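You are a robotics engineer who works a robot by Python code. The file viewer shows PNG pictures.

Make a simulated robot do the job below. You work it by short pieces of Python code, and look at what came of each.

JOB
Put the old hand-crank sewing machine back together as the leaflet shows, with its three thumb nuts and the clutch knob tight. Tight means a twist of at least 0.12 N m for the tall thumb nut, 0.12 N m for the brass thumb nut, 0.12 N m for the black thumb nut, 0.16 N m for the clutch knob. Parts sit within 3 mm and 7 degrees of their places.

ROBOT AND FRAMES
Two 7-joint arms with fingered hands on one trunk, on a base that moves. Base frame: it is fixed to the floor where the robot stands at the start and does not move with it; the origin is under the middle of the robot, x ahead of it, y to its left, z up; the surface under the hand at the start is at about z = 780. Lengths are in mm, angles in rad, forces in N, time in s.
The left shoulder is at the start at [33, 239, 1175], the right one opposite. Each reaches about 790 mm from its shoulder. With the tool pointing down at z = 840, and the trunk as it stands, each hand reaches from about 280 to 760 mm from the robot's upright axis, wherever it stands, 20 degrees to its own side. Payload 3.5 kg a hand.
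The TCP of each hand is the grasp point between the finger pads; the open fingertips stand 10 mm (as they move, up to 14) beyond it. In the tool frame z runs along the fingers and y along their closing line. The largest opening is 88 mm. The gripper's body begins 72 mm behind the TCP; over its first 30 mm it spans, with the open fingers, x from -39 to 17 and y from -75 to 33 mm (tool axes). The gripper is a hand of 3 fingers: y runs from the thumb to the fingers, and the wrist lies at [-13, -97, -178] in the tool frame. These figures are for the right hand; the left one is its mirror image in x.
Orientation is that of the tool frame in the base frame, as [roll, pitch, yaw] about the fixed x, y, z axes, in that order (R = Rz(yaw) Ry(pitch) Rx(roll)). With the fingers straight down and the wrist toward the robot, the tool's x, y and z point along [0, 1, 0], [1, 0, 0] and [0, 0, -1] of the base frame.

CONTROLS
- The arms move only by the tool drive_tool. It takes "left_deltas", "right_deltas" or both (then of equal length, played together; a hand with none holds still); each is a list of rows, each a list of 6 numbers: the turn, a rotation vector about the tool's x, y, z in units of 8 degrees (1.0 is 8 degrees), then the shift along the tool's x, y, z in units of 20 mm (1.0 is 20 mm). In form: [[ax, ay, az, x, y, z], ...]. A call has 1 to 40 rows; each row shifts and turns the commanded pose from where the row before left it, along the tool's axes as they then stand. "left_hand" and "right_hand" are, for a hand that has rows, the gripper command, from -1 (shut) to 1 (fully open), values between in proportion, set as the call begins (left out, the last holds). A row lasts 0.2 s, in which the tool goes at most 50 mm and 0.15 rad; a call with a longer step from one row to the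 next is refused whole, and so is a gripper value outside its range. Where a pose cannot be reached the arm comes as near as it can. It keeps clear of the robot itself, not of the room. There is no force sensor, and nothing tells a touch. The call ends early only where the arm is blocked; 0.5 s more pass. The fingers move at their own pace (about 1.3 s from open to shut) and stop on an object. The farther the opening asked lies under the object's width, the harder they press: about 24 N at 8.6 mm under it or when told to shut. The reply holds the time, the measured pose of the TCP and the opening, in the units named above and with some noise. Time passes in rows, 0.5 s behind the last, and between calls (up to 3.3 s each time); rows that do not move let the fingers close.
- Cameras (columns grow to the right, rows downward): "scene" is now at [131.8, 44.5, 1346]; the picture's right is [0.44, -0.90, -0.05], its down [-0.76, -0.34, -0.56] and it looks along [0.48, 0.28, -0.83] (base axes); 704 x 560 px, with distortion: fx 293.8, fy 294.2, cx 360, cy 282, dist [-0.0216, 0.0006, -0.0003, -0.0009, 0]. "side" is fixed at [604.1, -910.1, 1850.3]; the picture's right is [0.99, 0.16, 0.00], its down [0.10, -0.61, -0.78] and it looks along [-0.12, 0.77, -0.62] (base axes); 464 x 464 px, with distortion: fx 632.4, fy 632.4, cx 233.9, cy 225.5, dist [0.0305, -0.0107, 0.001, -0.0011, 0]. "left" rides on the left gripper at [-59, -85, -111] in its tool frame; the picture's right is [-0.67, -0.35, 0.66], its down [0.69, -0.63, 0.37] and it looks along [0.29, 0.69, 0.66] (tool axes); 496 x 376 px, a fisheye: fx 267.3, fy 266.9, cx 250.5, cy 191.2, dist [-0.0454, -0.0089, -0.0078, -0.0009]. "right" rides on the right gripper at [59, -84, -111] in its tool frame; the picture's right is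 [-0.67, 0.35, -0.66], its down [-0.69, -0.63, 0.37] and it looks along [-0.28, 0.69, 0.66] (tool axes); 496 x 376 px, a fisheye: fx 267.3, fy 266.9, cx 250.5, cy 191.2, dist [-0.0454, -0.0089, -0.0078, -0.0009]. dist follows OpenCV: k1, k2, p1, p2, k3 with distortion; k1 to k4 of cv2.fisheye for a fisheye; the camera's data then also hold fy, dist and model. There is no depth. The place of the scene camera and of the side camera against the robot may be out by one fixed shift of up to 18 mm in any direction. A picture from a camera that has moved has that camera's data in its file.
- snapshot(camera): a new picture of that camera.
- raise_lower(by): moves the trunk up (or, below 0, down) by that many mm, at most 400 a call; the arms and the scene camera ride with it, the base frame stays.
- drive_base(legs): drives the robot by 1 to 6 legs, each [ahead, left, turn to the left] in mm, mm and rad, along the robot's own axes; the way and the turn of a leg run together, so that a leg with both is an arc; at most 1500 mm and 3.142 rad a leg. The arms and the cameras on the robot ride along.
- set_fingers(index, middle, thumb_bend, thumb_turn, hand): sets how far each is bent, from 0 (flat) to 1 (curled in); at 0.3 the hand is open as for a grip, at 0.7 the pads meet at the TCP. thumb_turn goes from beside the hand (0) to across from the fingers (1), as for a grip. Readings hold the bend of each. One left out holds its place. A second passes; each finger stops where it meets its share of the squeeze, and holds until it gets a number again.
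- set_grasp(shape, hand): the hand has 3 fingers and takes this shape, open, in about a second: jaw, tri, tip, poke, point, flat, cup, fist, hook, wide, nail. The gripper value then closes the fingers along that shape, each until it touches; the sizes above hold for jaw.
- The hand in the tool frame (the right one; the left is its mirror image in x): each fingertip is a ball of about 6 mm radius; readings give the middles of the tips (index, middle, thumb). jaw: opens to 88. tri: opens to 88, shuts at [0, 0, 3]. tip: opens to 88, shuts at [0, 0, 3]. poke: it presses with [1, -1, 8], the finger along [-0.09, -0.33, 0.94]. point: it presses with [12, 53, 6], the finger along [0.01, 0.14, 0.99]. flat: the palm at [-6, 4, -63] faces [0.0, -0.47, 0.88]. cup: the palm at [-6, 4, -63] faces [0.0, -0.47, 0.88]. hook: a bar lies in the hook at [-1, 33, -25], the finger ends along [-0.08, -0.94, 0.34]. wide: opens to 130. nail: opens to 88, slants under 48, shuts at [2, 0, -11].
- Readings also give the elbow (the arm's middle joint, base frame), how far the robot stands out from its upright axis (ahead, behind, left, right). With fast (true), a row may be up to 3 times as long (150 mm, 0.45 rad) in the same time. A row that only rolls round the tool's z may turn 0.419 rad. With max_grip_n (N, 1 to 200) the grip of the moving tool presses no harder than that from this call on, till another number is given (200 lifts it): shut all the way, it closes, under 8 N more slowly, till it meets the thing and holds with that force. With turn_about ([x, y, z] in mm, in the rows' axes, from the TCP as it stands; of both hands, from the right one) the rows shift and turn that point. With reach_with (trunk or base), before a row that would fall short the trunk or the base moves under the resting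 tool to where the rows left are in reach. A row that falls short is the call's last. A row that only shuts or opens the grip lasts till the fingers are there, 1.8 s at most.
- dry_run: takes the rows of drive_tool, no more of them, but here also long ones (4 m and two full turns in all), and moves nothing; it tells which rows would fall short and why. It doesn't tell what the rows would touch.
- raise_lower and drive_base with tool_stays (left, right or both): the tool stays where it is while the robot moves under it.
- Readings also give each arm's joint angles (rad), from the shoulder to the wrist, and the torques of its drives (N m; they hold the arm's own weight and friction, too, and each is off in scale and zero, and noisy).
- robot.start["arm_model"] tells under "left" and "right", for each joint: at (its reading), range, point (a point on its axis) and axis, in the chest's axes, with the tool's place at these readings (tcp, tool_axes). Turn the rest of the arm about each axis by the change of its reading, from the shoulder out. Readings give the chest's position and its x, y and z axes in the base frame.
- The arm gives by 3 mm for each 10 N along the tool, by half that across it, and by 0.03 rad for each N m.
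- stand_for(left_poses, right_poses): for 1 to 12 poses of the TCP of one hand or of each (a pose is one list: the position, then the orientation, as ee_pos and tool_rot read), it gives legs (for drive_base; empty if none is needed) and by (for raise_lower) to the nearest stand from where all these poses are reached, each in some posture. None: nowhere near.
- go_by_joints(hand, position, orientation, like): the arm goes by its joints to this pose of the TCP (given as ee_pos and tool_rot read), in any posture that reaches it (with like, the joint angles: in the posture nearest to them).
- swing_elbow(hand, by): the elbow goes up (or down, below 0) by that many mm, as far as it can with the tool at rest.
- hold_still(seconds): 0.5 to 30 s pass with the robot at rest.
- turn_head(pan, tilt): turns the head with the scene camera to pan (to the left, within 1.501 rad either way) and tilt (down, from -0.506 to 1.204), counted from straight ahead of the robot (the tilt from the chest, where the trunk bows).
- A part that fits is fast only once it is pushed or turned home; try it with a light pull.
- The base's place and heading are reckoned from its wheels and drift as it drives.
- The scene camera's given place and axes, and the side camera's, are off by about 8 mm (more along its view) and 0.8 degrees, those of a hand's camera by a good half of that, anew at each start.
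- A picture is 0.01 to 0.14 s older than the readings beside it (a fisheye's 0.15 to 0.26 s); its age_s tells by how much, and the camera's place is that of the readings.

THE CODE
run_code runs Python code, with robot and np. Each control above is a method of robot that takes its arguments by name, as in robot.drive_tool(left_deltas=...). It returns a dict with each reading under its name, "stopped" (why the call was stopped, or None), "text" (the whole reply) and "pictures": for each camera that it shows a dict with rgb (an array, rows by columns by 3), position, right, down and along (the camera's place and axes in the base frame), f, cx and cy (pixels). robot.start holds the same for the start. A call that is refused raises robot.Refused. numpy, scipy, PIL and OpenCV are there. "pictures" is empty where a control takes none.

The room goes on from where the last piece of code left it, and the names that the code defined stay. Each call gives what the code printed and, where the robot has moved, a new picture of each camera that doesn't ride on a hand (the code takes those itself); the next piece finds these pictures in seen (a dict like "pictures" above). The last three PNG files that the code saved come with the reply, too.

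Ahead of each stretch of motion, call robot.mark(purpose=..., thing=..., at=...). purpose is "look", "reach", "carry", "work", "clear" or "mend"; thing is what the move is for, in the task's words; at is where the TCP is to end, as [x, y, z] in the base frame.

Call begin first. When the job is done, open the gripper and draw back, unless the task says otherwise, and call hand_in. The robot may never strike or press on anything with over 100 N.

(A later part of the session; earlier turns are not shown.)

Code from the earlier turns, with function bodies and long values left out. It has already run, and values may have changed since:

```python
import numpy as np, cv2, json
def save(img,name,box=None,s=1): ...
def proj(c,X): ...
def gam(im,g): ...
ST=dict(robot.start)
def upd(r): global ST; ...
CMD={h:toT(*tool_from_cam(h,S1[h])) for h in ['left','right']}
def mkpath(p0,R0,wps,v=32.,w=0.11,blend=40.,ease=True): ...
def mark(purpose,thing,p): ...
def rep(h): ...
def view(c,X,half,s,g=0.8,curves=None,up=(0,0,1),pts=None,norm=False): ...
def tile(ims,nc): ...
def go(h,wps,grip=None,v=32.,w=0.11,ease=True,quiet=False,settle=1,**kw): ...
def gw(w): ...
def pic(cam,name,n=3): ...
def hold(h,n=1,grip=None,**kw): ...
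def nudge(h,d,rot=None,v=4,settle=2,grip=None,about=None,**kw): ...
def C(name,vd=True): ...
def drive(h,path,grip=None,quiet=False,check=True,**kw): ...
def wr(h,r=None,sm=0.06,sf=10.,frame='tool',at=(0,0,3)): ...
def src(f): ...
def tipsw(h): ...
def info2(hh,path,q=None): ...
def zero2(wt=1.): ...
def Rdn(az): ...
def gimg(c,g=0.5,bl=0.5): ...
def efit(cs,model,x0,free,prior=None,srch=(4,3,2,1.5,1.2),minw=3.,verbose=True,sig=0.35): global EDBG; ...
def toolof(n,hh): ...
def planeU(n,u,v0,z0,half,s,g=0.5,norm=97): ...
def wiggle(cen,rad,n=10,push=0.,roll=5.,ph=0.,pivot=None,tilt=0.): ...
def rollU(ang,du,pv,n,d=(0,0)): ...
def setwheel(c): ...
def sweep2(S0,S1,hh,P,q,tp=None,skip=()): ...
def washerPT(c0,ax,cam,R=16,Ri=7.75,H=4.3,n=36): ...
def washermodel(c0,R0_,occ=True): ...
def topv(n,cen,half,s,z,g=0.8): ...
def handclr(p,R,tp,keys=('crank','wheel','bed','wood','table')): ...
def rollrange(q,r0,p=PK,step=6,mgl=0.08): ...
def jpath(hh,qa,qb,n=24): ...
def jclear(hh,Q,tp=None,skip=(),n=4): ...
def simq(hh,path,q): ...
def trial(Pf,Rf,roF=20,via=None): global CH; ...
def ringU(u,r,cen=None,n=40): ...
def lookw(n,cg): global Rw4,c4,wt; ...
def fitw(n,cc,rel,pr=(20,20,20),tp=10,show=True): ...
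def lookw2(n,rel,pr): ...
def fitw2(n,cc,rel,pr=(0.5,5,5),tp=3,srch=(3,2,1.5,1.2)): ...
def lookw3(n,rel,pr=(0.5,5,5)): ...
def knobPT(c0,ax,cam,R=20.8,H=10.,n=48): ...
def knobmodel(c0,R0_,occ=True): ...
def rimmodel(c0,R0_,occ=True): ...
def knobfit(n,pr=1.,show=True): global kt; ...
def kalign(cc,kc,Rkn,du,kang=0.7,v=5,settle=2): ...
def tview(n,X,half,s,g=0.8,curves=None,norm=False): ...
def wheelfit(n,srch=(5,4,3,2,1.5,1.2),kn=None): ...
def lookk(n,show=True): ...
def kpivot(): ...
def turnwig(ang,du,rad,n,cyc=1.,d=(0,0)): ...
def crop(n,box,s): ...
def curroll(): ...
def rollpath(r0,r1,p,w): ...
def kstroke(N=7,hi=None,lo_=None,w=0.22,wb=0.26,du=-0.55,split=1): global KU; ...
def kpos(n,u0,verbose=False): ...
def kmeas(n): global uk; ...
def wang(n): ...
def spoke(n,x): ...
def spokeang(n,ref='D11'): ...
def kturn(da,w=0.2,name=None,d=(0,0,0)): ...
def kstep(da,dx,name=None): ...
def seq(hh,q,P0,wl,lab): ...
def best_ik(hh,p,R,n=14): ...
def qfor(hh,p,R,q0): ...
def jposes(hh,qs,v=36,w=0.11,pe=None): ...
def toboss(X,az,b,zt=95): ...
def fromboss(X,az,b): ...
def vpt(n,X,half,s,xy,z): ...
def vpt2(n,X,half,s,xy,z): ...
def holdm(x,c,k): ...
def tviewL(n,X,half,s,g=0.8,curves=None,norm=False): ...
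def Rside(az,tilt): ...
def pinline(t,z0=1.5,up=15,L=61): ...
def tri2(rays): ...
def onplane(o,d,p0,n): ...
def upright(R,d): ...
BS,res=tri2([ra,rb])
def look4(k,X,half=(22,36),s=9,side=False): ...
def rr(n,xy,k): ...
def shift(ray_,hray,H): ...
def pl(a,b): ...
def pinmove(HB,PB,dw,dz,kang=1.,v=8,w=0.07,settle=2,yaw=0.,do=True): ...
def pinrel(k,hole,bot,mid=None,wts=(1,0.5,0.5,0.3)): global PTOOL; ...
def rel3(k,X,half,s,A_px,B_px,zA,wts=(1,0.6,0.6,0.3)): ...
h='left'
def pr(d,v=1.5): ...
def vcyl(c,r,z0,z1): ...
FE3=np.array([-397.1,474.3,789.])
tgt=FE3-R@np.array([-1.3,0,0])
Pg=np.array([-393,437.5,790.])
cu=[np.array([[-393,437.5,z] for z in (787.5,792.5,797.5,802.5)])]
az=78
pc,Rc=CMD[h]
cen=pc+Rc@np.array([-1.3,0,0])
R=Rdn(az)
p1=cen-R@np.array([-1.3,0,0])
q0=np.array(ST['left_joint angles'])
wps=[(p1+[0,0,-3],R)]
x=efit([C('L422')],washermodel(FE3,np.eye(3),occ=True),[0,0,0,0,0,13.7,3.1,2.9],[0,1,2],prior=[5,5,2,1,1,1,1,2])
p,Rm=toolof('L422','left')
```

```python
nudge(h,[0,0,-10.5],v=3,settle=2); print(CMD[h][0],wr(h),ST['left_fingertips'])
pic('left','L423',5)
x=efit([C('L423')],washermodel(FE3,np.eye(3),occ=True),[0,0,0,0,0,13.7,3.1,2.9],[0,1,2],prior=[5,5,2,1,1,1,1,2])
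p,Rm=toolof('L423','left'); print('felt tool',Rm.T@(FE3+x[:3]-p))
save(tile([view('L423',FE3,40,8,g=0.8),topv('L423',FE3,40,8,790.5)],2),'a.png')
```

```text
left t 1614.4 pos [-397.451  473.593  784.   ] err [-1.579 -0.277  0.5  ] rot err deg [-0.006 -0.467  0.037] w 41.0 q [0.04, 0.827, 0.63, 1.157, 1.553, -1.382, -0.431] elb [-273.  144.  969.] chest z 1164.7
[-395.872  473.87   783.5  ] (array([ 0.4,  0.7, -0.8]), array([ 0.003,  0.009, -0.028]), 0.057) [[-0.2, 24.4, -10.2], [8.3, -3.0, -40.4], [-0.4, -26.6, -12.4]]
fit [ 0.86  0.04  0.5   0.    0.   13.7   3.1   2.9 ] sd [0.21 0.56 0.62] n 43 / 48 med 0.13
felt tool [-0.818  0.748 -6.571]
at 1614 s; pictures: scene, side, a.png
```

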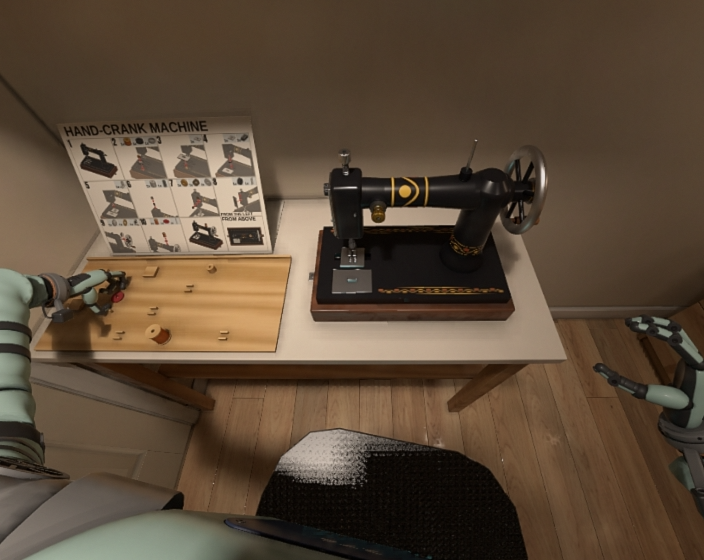

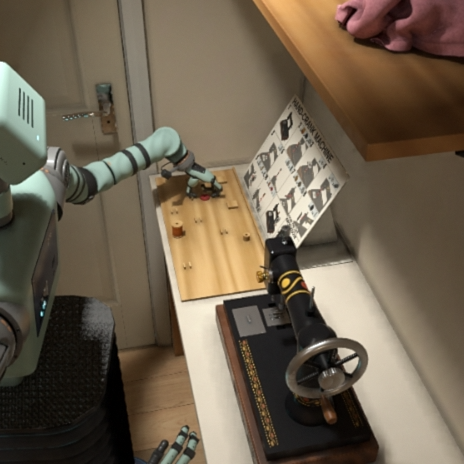

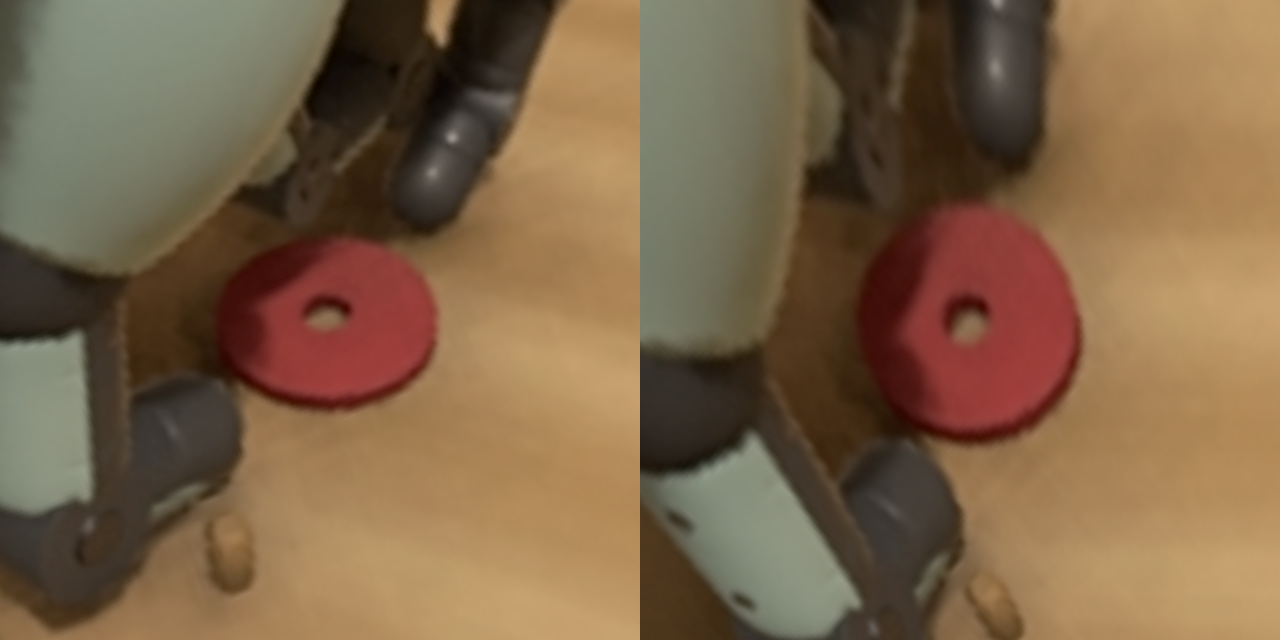

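```python
nudge(h,[0,0,-2],v=2,settle=1); print(CMD[h][0],wr(h),ST['left_fingertips'])
r=drive(h,[CMD[h]]*8,grip=-1,max_grip_n=5); print(wr(h),ST['left_fingertips'])
pic('left','L424',5)
def feltfit(n,x0=(-1,0,-5),free=(0,1,2,3,4),show=True,cams=None):
    p,Rm=toolof(n,'left'); c0=p+Rm@np.array(x0,float); m=washermodel(c0,Rm,occ=True)
    x=efit([C(n)],m,[0,0,0,0,0,13.7,3.1,2.9],free,prior=[5,5,2,10,10,1,1,2]); P,T,w=m(x,C(n),0)
    print('felt tool',(np.array(x0)+x[:3]).round(2),'tilt',x[3:5].round(1),'world',(c0+Rm@x[:3]).round(1))
    if show: save(tile([view(n,c0,30,10,g=0.8),view(n,c0,30,10,g=0.8,curves=[P[w>0]])],2),'a.png')
    return np.array(x0)+x[:3],x[3:5]
feltfit('L424')
```

```text
left t 1615.0 pos [-397.895  473.546  782.1  ] err [-2.024 -0.324  0.6  ] rot err deg [ 0.166 -0.211  0.094] w 40.2 q [0.044, 0.826, 0.628, 1.154, 1.55, -1.377, -0.435] elb [-270.  143.  968.] chest z 1163.3
[-395.872  473.87   781.5  ] (array([ 1.5, -0.4, -6.7]), array([ 0.014,  0.015, -0.028]), 0.057) [[-0.2, 24.4, -10.2], [8.3, -3.0, -40.4], [-0.4, -26.6, -12.4]]
left t 1616.9 pos [-397.579  473.535  782.2  ] err [-1.708 -0.335  0.7  ] rot err deg [ 0.05  -0.479 -0.02 ] w 22.9 q [0.045, 0.826, 0.628, 1.15, 1.552, -1.379, -0.435] elb [-269.  145.  968.] chest z 1163.2
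(array([-0.2, -0.7, -6.5]), array([ 0.012,  0.02 , -0.071]), 0.057) [[-2.3, 17.4, -11.1], [8.7, -3.0, -45.3], [-1.0, -18.7, -11.7]]
fit [ 1.61  0.09 -0.62 -1.65  1.23 13.7   3.1   2.9 ] sd [0.66 1.13 1.33 1.58 1.69] n 31 / 48 med 0.15
felt tool [ 0.61  0.09 -5.62] tilt [-1.7  1.2] world [-398.   474.5  787.9]
at 1617 s; pictures: scene, side, a.png
```

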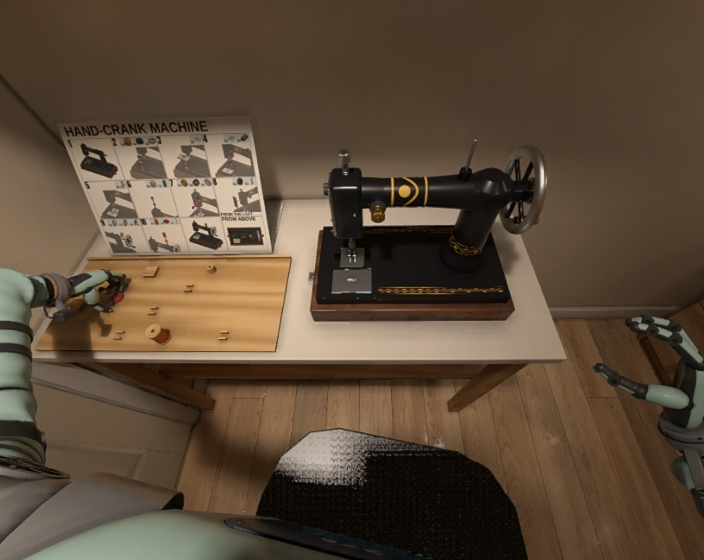

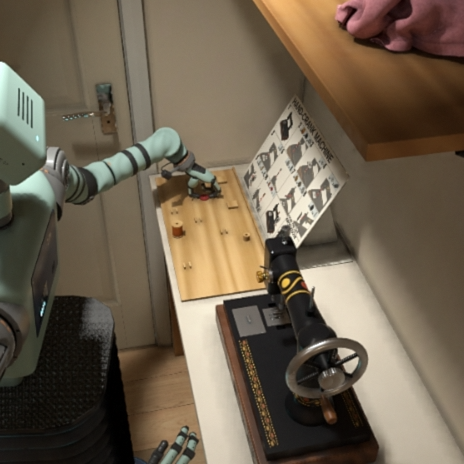

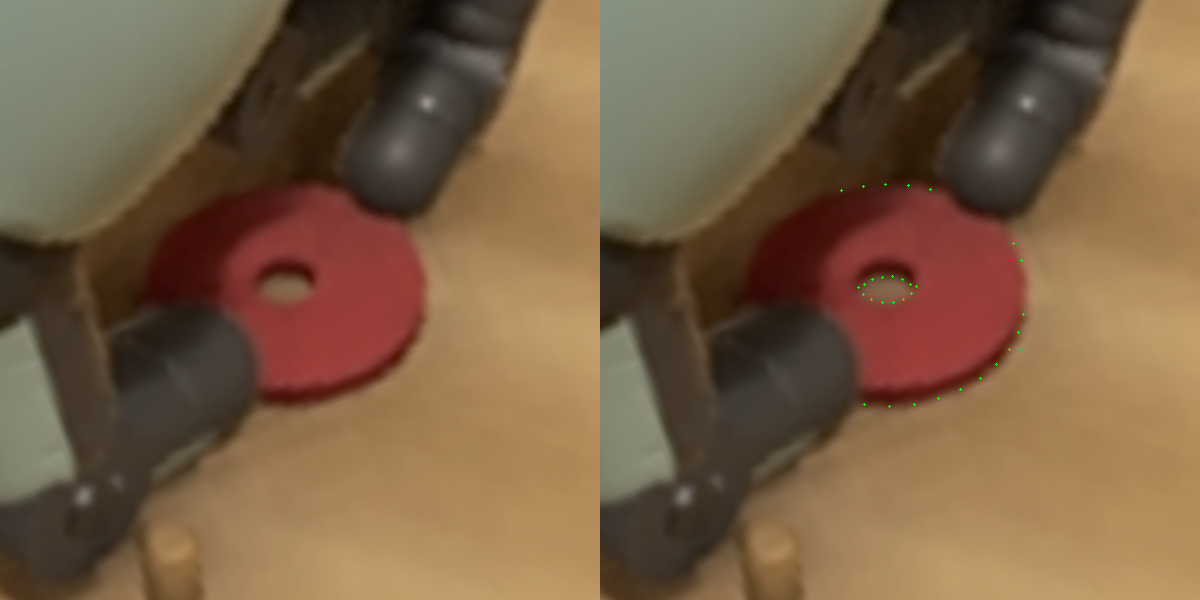

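```python
mark('carry','red felt',BS+[0,0,-3])
nudge(h,[0,0,26],v=8,settle=2); print(ST['left_fingertips'])
pic('left','L425',5); feltfit('L425')
```

```text
left t 1618.2 pos [-397.31   473.114  806.8  ] err [-1.438 -0.757 -0.7  ] rot err deg [-0.062 -0.455  0.037] w 20.4 q [0.028, 0.846, 0.654, 1.216, 1.569, -1.443, -0.358] elb [-275.  143.  972.] chest z 1163.7
[[-1.8, 16.4, -9.4], [8.8, -1.3, -48.3], [-2.3, -18.1, -11.2]]
fit [ 0.85 -1.41 -0.26 -0.19  3.32 13.7   3.1   2.9 ] sd [0.65 1.15 1.38 1.72 1.67] n 29 / 48 med 0.10
felt tool [-0.15 -1.41 -5.26] tilt [-0.2  3.3] world [-398.5  471.7  811.1]
at 1618 s; pictures: scene, side, a.png
```

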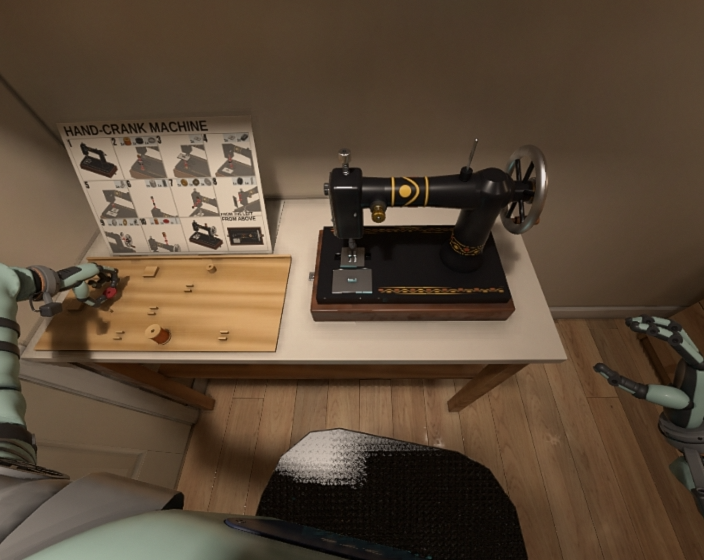

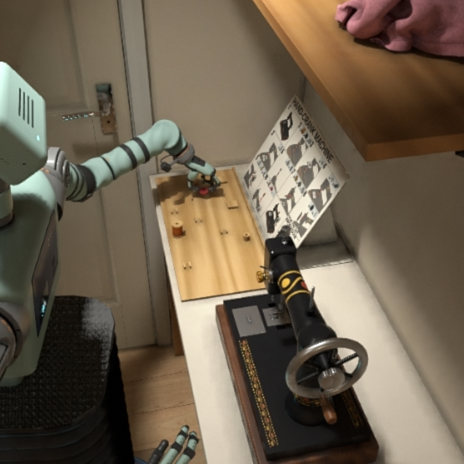

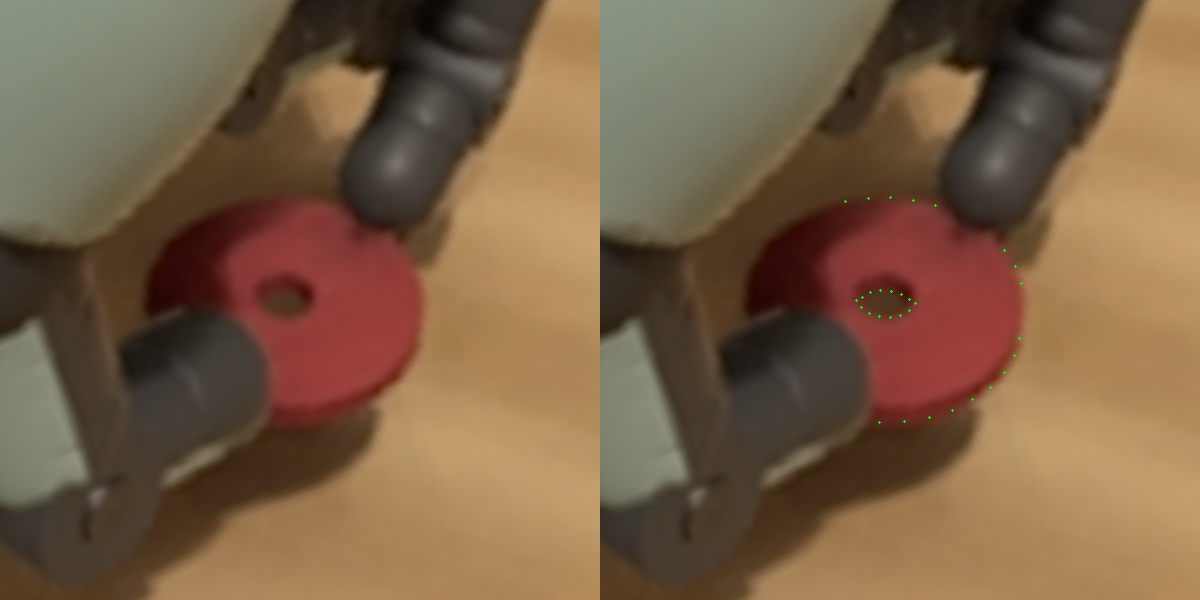

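```python
b=55; pc,Rc=CMD[h]; q0=np.array(ST['left_joint angles'])
w1=[(pc+[30,3,30],Rdn(78)),(np.array([-190,505,880.]),Rdn(76))]
w2=[(np.array([-100,525,985.]),Rdn(73)),(np.array([10,555,1110.]),Rdn(68)),(np.array([145,555,1160.]),Rdn(62)),(np.array([280,538,1150.]),Rdn(b+2)),(np.array([336,528,1128.]),Rdn(b))]
pa=mkpath(pc,Rc,w1,v=30,w=0.11,ease=True); pb=mkpath(*w1[-1],w2,v=30,w=0.11,ease=True)
info2(h,pa+pb,q0); jclear(h,simq(h,pa+pb,q0)[4:],None,n=6)
go(h,w1,v=30,settle=2); print(ST['left_fingertips'])
pic('left','L426',5); feltfit('L426')
```

```text
left 34 ok True [ 1.57  0.37 -0.69  1.45  1.58 -2.04  1.4 ] mg 0.47 (row 15, q4) maxdq 0.12 elb [  27.  406. 1161.] wr [ 270.  456. 1306.]
jclear [('spin', (22, 'index', 29)), ('tallnut', (64, 'thumb', 20)), ('boss', (66, 'index', 29)), ('tray', (69, 'index', 0)), ('topstud', (72, 'thumb', 21)), ('wheel', (73, 'index', 29))]
left t 1620.7 pos [-193.087  507.002  882.1  ] err [-3.087  2.002  2.1  ] rot err deg [-0.324 -0.215  0.088] w 20.0 q [0.049, 0.84, 0.353, 1.902, 1.391, -1.588, 0.45] elb [-268.  149.  966.] chest z 1164.1
[[-1.8, 16.4, -9.4], [8.8, -1.3, -48.3], [-2.3, -18.1, -11.2]]
fit [ 1.84 -1.24  0.16  2.62  1.69 13.7   3.1   2.9 ] sd [0.67 1.11 1.35 1.67 1.56] n 31 / 48 med 0.16
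felt tool [ 0.84 -1.24 -4.84] tilt [2.6 1.7] world [-195.8  507.   885.3]
at 1621 s; pictures: scene, side, a.png
```

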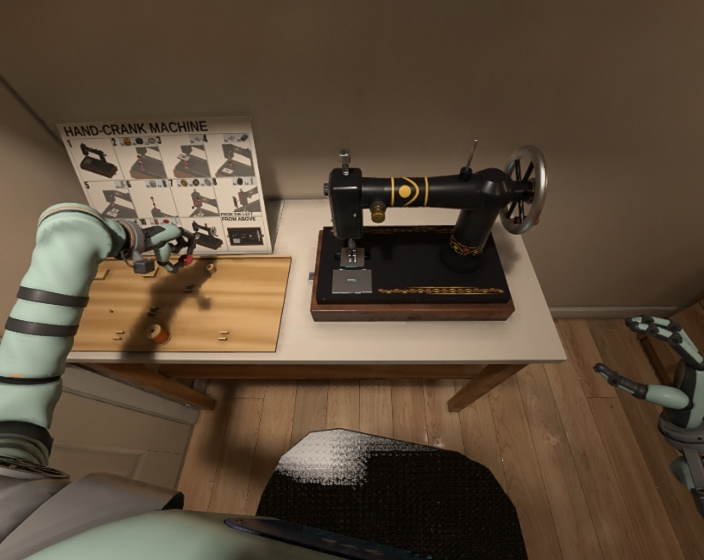

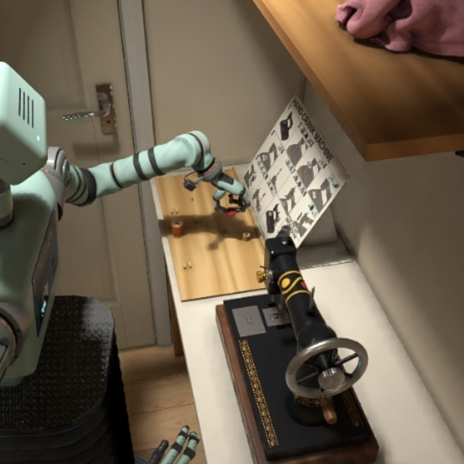

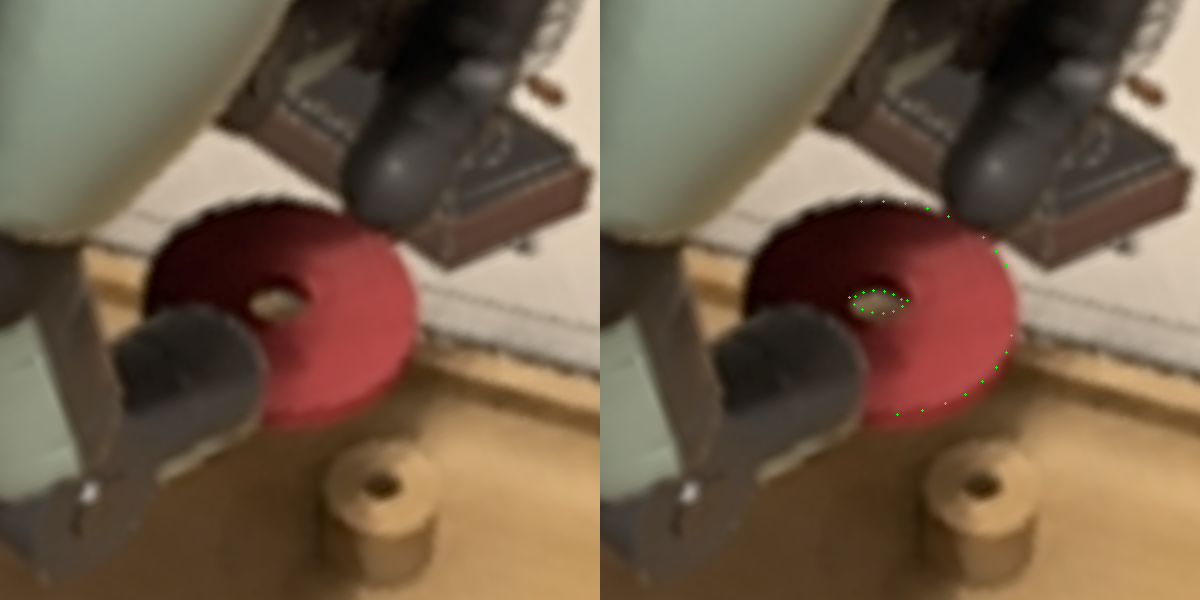

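```python
def rawcrop(n,box,s=9,g=0.7):
    x0,y0,x1,y1=box; return gam(cv2.resize(np.ascontiguousarray(C(n)['rgb'][y0:y1,x0:x1]).astype(np.uint8),None,fx=s,fy=s,interpolation=cv2.INTER_CUBIC),g)
p,Rm=toolof('L426','left'); px=proj(C('L426'),np.array([p+Rm@np.array([0,0,-5.])]))[0]; print(px)
box=(int(px[0]-42),int(px[1]-42),int(px[0]+42),int(px[1]+42))
ims=[rawcrop(n,box,6) for n in ('L424','L425','L426')]
for im in ims:
    for k in range(0,504,42): im[k,::3]=(0,255,0); im[::3,k]=(0,255,0)
save(tile(ims,3),'a.png')
```

```text
[250.195 236.172]
at 1621 s; pictures: a.png
```

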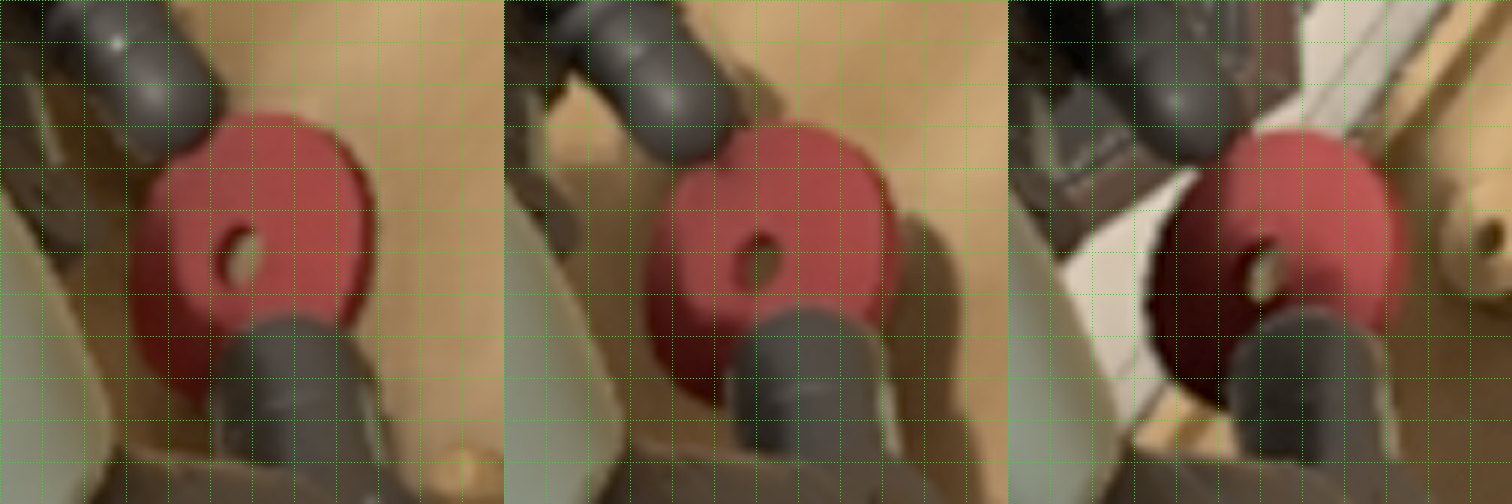

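```python
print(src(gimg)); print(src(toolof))
def redcam(n):
    c=dict(C(n)); a=c['rgb'].astype(float)+4; r=(a[...,0]-a[...,1]*1.0)/(a[...,0]+a[...,1]); r2=(a[...,1]-a[...,2])/(a[...,0]+a[...,1])
    m=np.clip((r-1.2*np.maximum(r2,0))*400+30,14,255); c['rgb']=np.repeat(m[...,None],3,2).astype(np.uint8); return c
def feltfit2(n,x0=(0,-1,-5),free=(0,2,3,4),show=True):
    p,Rm=toolof(n,'left'); c0=p+Rm@np.array(x0,float); m=washermodel(c0,Rm,occ=True); c=redcam(n)
    x=efit([c],m,[0,0,0,0,0,13.7,3.1,2.9],free,prior=[5,5,3,10,10,1,1,2],verbose=True); P,T,w=m(x,c,0)
    print(n,'felt tool',(np.array(x0)+x[:3]).round(2),'tilt',x[3:5].round(1),'world',(c0+Rm@x[:3]).round(1))
    return np.array(x0)+x[:3],x[3:5],view(c,c0,22,10,g=1,curves=[P[w>0]])
ims=[feltfit2(n,x0=(0,y,-5))[2] for n,y in (('L424',-0.3),('L425',-1),('L426',-1))]
save(tile(ims,3),'a.png')
```

```text
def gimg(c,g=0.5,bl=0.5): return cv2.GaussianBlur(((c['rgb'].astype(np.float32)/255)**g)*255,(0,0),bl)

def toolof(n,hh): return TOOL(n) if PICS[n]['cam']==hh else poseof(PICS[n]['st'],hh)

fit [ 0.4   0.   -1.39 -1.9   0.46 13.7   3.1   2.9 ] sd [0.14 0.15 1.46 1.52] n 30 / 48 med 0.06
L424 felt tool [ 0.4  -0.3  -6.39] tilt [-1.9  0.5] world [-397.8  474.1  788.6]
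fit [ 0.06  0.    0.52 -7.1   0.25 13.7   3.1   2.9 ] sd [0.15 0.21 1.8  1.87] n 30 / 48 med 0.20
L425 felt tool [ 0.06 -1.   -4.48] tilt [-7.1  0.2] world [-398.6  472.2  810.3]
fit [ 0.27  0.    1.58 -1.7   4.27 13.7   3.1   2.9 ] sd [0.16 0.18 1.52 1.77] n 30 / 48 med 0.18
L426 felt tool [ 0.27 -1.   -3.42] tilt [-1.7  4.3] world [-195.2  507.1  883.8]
at 1621 s; pictures: a.png
```

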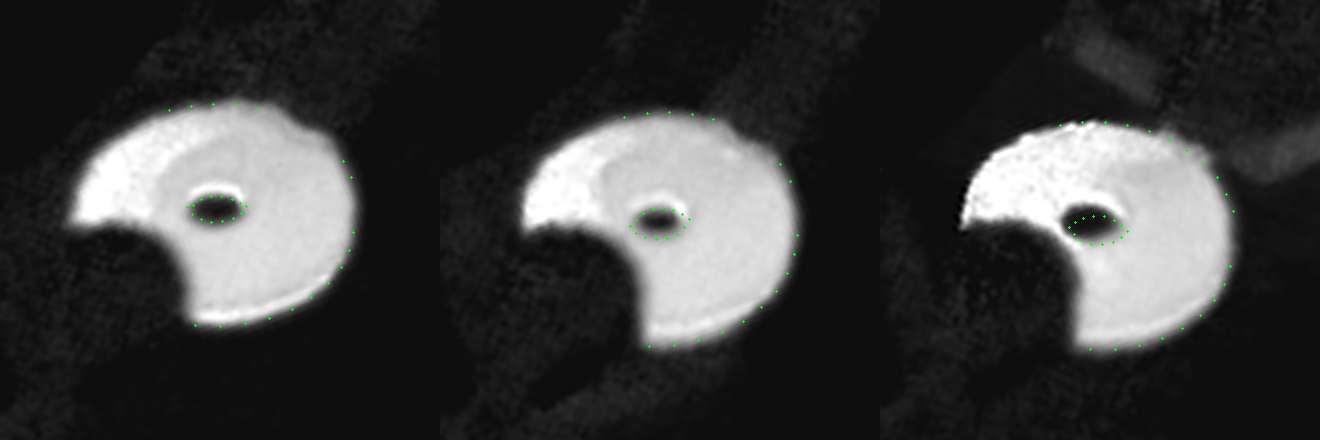

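```python
upd(robot.hold_still(seconds=1.5)); rep(h); print(ST['left_fingertips'])
pic('left','L427',5); feltfit2('L427')
ims=[rawcrop(n,box,6) for n in ('L425','L426','L427')]
for im in ims:
    for k in range(0,504,42): im[k,::3]=(0,255,0); im[::3,k]=(0,255,0)
save(tile(ims,3),'a.png')
```

```text
left t 1622.2 pos [-193.345  506.885  881.9  ] err [-3.345  1.885  1.9  ] rot err deg [-0.324 -0.215  0.088] w 20.0 q [0.049, 0.84, 0.354, 1.902, 1.393, -1.588, 0.449] elb [-268.  149.  966.] chest z 1164.1
[[-1.8, 16.4, -9.4], [8.8, -1.3, -48.3], [-2.3, -18.1, -11.2]]
fit [ 0.34  0.    1.58 -1.87  4.33 13.7   3.1   2.9 ] sd [0.16 0.19 1.54 2.06] n 29 / 48 med 0.19
L427 felt tool [ 0.34 -1.   -3.42] tilt [-1.9  4.3] world [-195.4  507.   883.7]
at 1622 s; pictures: scene, side, a.png
```

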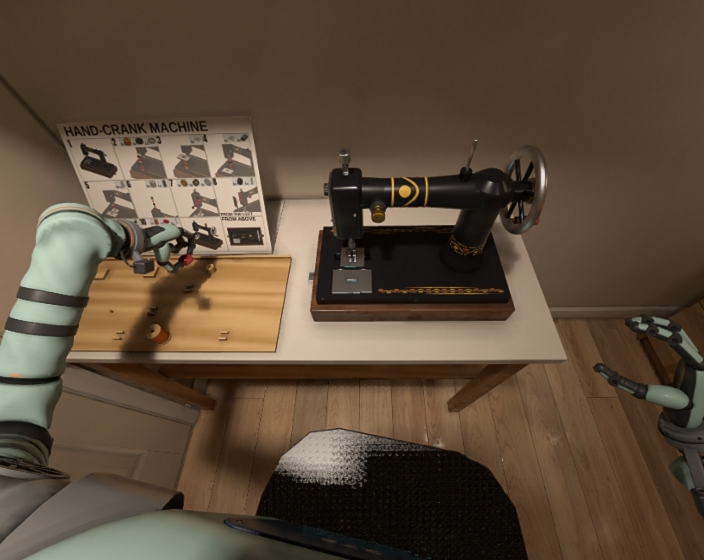

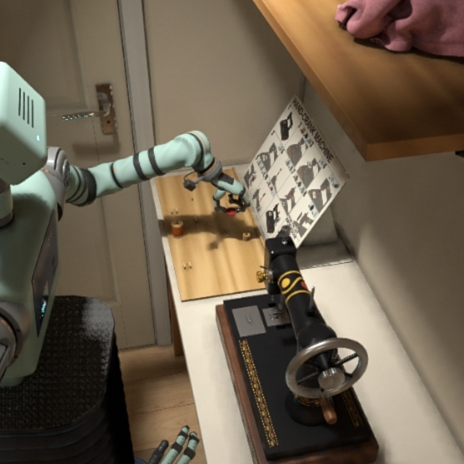

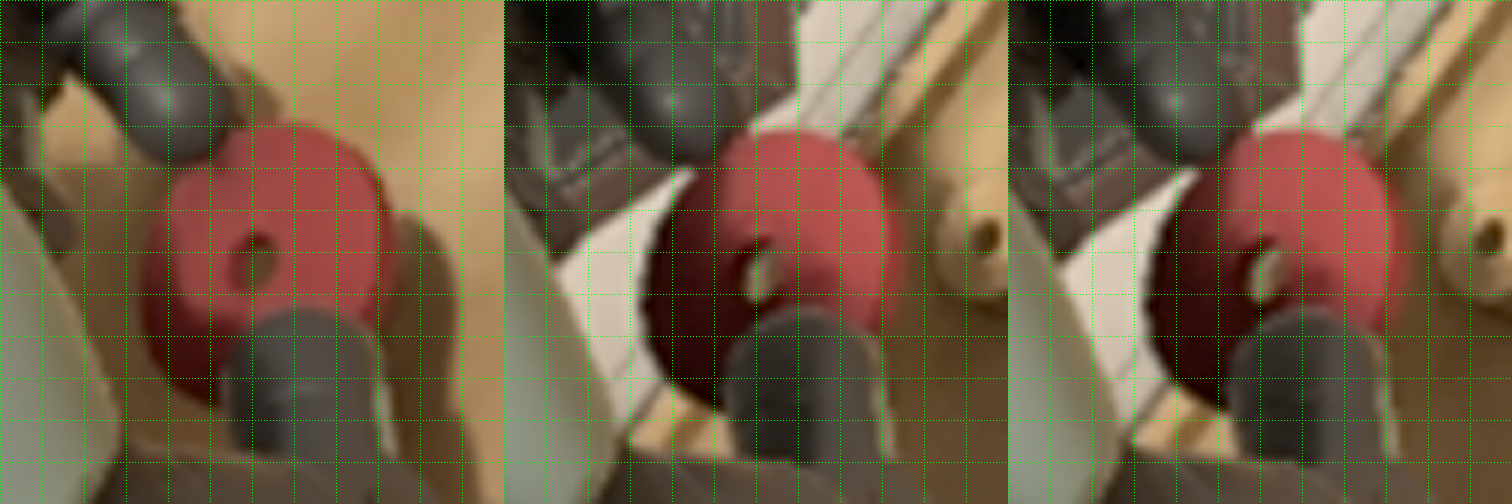

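```python
w2=[(np.array([-100,525,985.]),Rdn(73)),(np.array([10,550,1105.]),Rdn(68)),(np.array([145,550,1150.]),Rdn(62)),(np.array([280,535,1145.]),Rdn(b+2)),(np.array([337,528,1127.]),Rdn(b))]
pb=mkpath(*CMD[h],w2,v=27,w=0.11,ease=True); q0=np.array(ST['left_joint angles']); info2(h,pb,q0); jclear(h,simq(h,pb,q0),None,n=5)
go(h,w2,v=27,settle=3); print(ST['left_fingertips'])
XP=np.array([332.6,527.5,1112.])
look4(428,XP,(22,30),8,side=True); feltfit2('L428')
```

```text
left 26 ok True [ 1.57  0.37 -0.69  1.46  1.57 -2.03  1.4 ] mg 0.46 (row 6, q4) maxdq 0.11 elb [  27.  406. 1161.] wr [ 271.  456. 1305.]
jclear [('spin', (21, 'index', 24)), ('tallnut', (54, 'thumb', 16)), ('topstud', (63, 'thumb', 16)), ('boss', (66, 'index', 25)), ('wheel', (71, 'index', 25))]
left t 1628.9 pos [ 333.616  528.721 1127.5  ] err [-3.384  0.721  0.5  ] rot err deg [-0.257 -0.31   0.348] w 19.6 q [1.573, 0.389, -0.7, 1.482, 1.599, -2.039, 1.421] elb [  19.  409. 1162.] chest z 1163.5
[[-2.5, 14.7, -10.3], [8.8, -1.3, -48.3], [-2.3, -18.1, -11.2]]
fit [ 1.48  0.    1.59 -0.89  8.47 13.7   3.1   2.9 ] sd [0.15 0.18 1.59 1.83] n 27 / 48 med 0.10
L428 felt tool [ 1.48 -1.   -3.41] tilt [-0.9  8.5] world [ 331.8  530.3 1130.3]
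at 1629 s; pictures: scene, side, a.png
```

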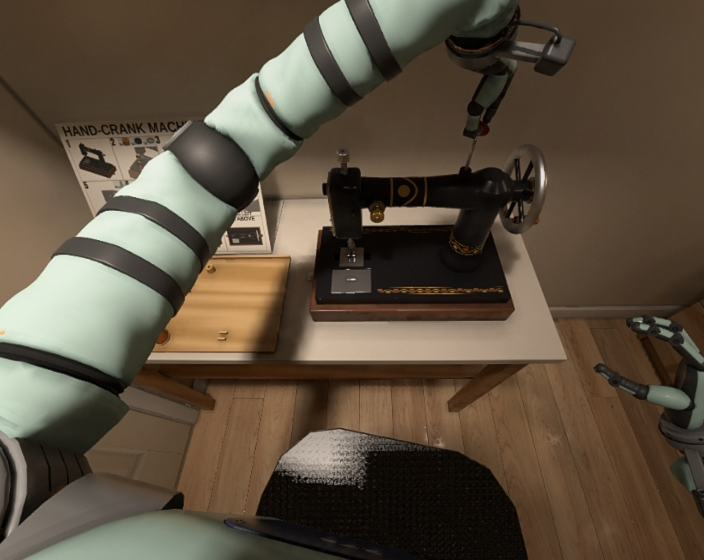

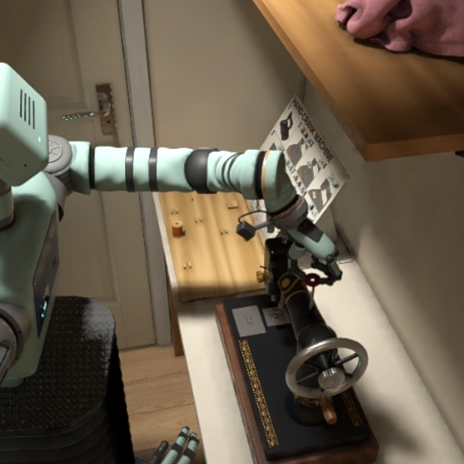

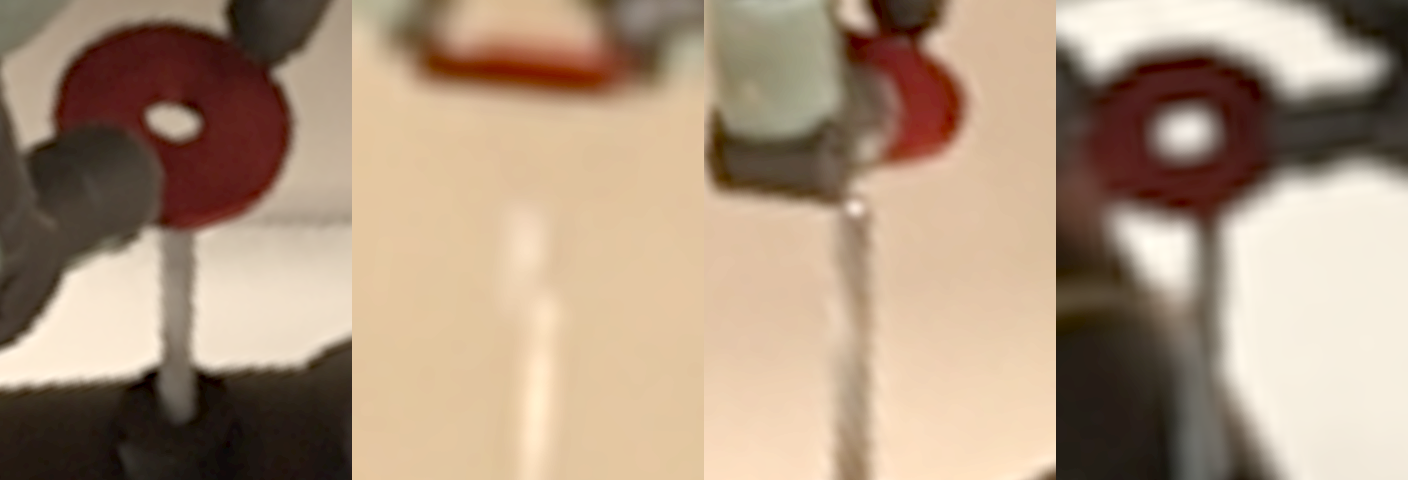

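```python
nudge(h,[0.3,0.7,-12],v=5,settle=2)
look4(429,XP,(22,24),8,side=True); feltfit2('L429',x0=(1.5,-1,-3.5))
save(tile([view('L429',XP+[0,0,4],18,18,g=0.6,norm=99.7),view('R429',XP+[0,0,4],18,18,g=0.6,norm=99.7)],2),'b.png')
```

```text
left t 1630.1 pos [ 333.31   531.612 1117.8  ] err [-3.99   2.912  2.8  ] rot err deg [-0.201 -0.349  0.348] w 19.6 q [1.55, 0.387, -0.705, 1.489, 1.571, -2.019, 1.41] elb [  17.  411. 1158.] chest z 1163.5
fit [-0.04  0.    0.   -0.55  8.02 13.7   3.1   2.9 ] sd [0.18 0.25 1.63 1.91] n 26 / 48 med 0.10
L429 felt tool [ 1.46 -1.   -3.5 ] tilt [-0.6  8. ] world [ 329.7  529.4 1120.8]
at 1630 s; pictures: scene, side, a.png, b.png
```

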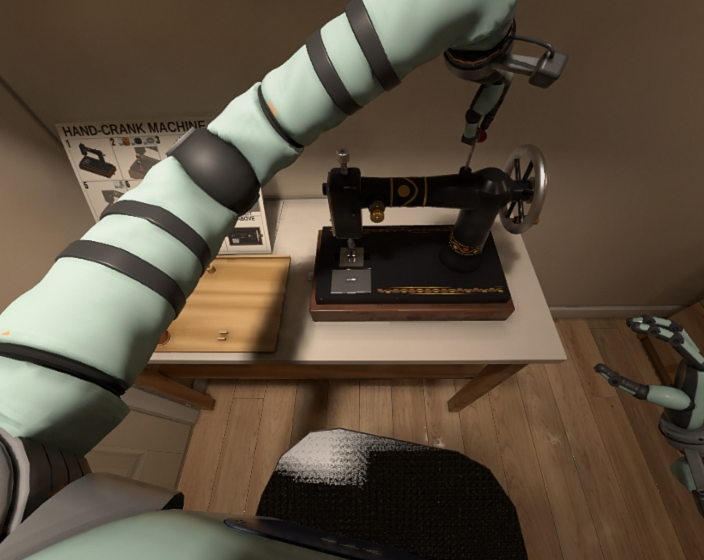

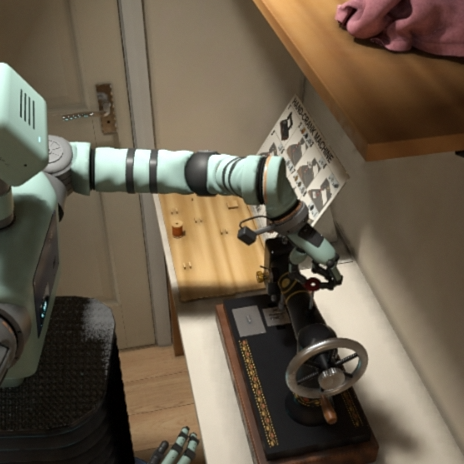

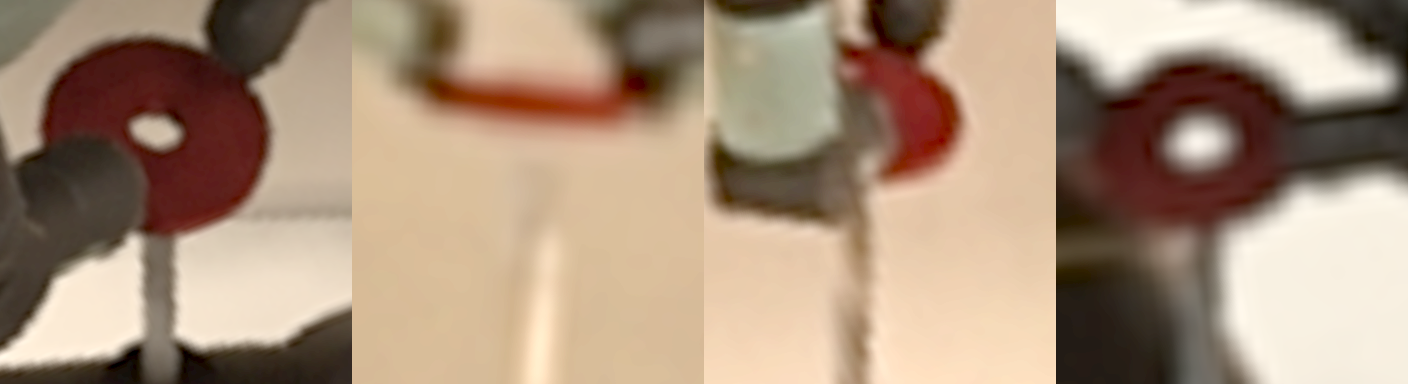

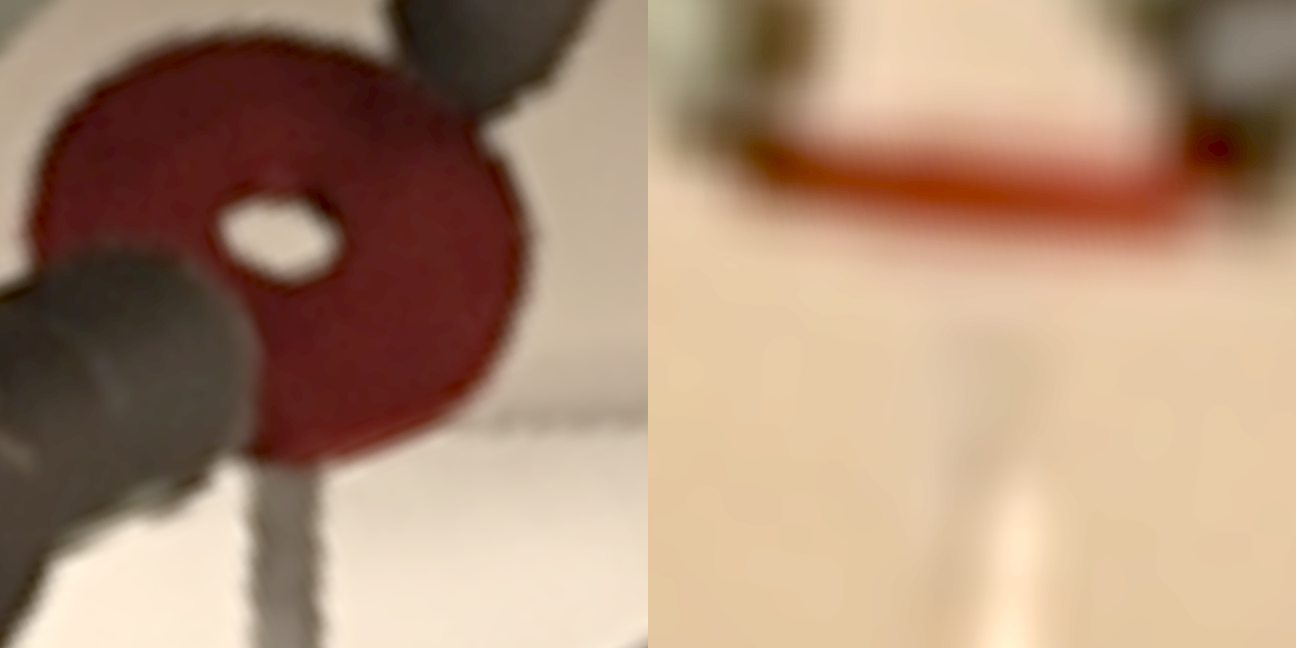

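```python
nudge(h,[0.2,0,-4.5],v=2.5,settle=2)
look4(430,XP,(22,24),8,side=True); feltfit2('L430',x0=(1.5,-1,-3.5))
save(tile([view('L430',XP+[0,0,2],18,18,g=0.6,norm=99.7),view('R430',XP+[0,0,2],18,18,g=0.6,norm=99.7)],2),'b.png')
```

```text
left t 1631.0 pos [ 334.106  530.887 1113.5  ] err [-3.394  2.187  3.   ] rot err deg [-0.257 -0.31   0.348] w 19.4 q [1.539, 0.384, -0.71, 1.492, 1.56, -2.011, 1.407] elb [  19.  410. 1154.] chest z 1163.5
fit [-0.06  0.   -0.14  0.44  7.97 13.7   3.1   2.9 ] sd [0.14 0.17 1.23 1.46] n 31 / 48 med 0.11
L430 felt tool [ 1.44 -1.   -3.64] tilt [0.4 8. ] world [ 332.4  530.1 1116.1]
at 1631 s; pictures: scene, side, a.png, b.png
```

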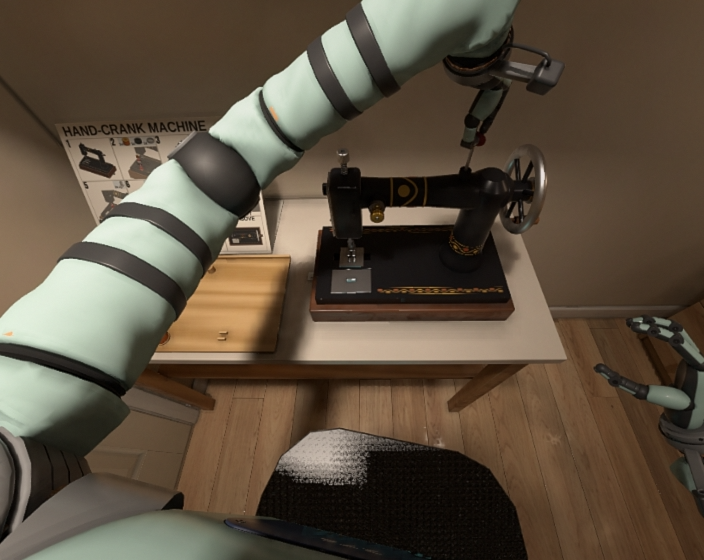

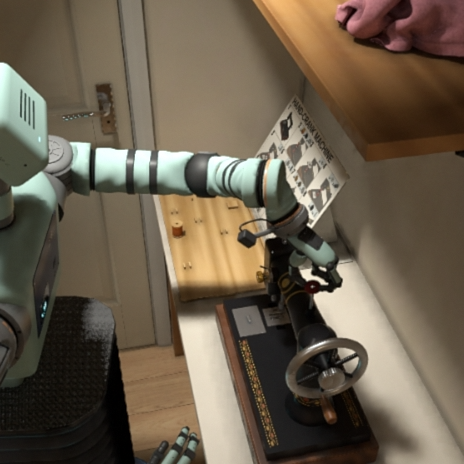

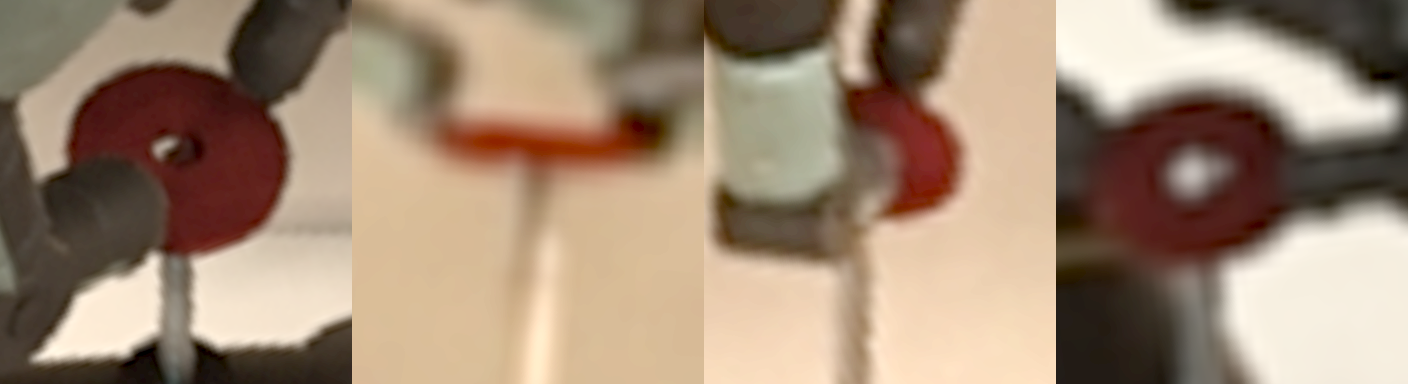

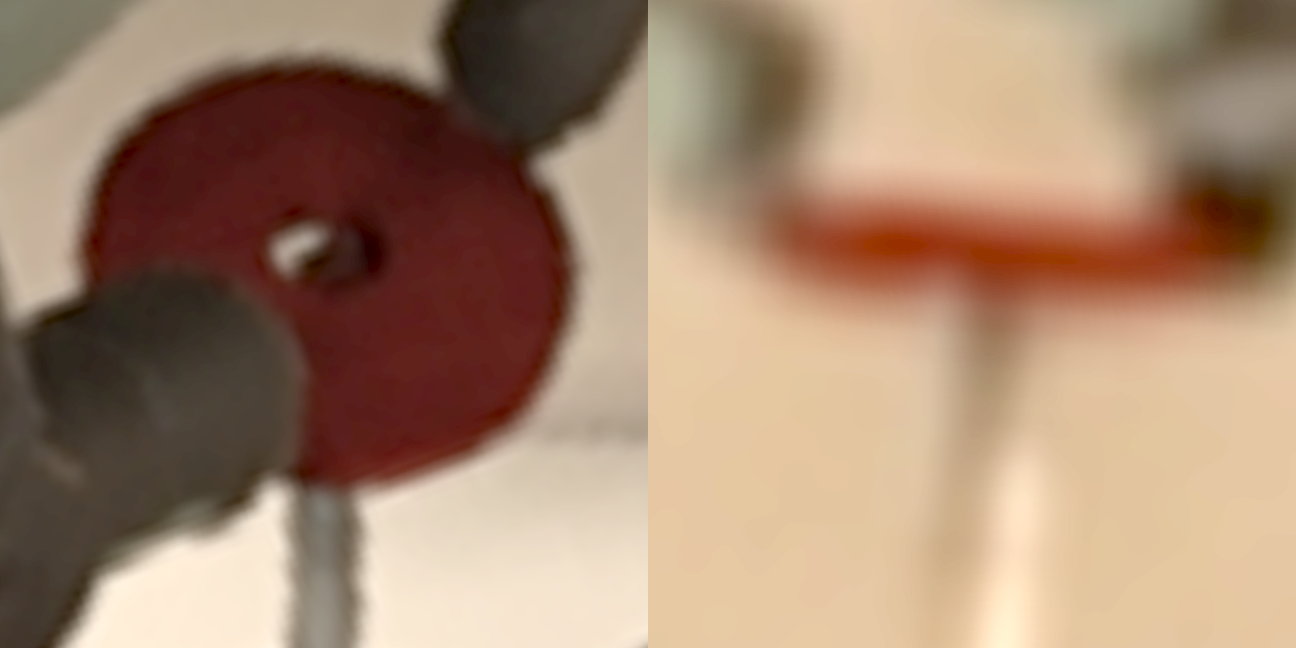

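```python
nudge(h,[0,-0.2,-4],v=2,settle=2)
look4(431,XP,(22,24),8,side=True); feltfit2('L431',x0=(1.5,-1,-3.5))
save(tile([view('L431',XP+[0,0,0],18,18,g=0.6,norm=99.7),view('R431',XP+[0,0,0],18,18,g=0.6,norm=99.7)],2),'b.png')
```

```text
left t 1632.1 pos [ 333.826  530.138 1109.3  ] err [-3.674  1.638  2.8  ] rot err deg [-0.257 -0.31   0.348] w 19.4 q [1.532, 0.382, -0.714, 1.496, 1.552, -2.005, 1.407] elb [  17.  407. 1147.] chest z 1163.5
fit [-0.36  0.   -1.49  4.79 11.29 13.7   3.1   2.9 ] sd [0.15 0.17 1.09 1.57] n 31 / 48 med 0.16
L431 felt tool [ 1.14 -1.   -4.99] tilt [ 4.8 11.3] world [ 331.6  529.9 1113.4]
at 1632 s; pictures: scene, side, a.png, b.png
```

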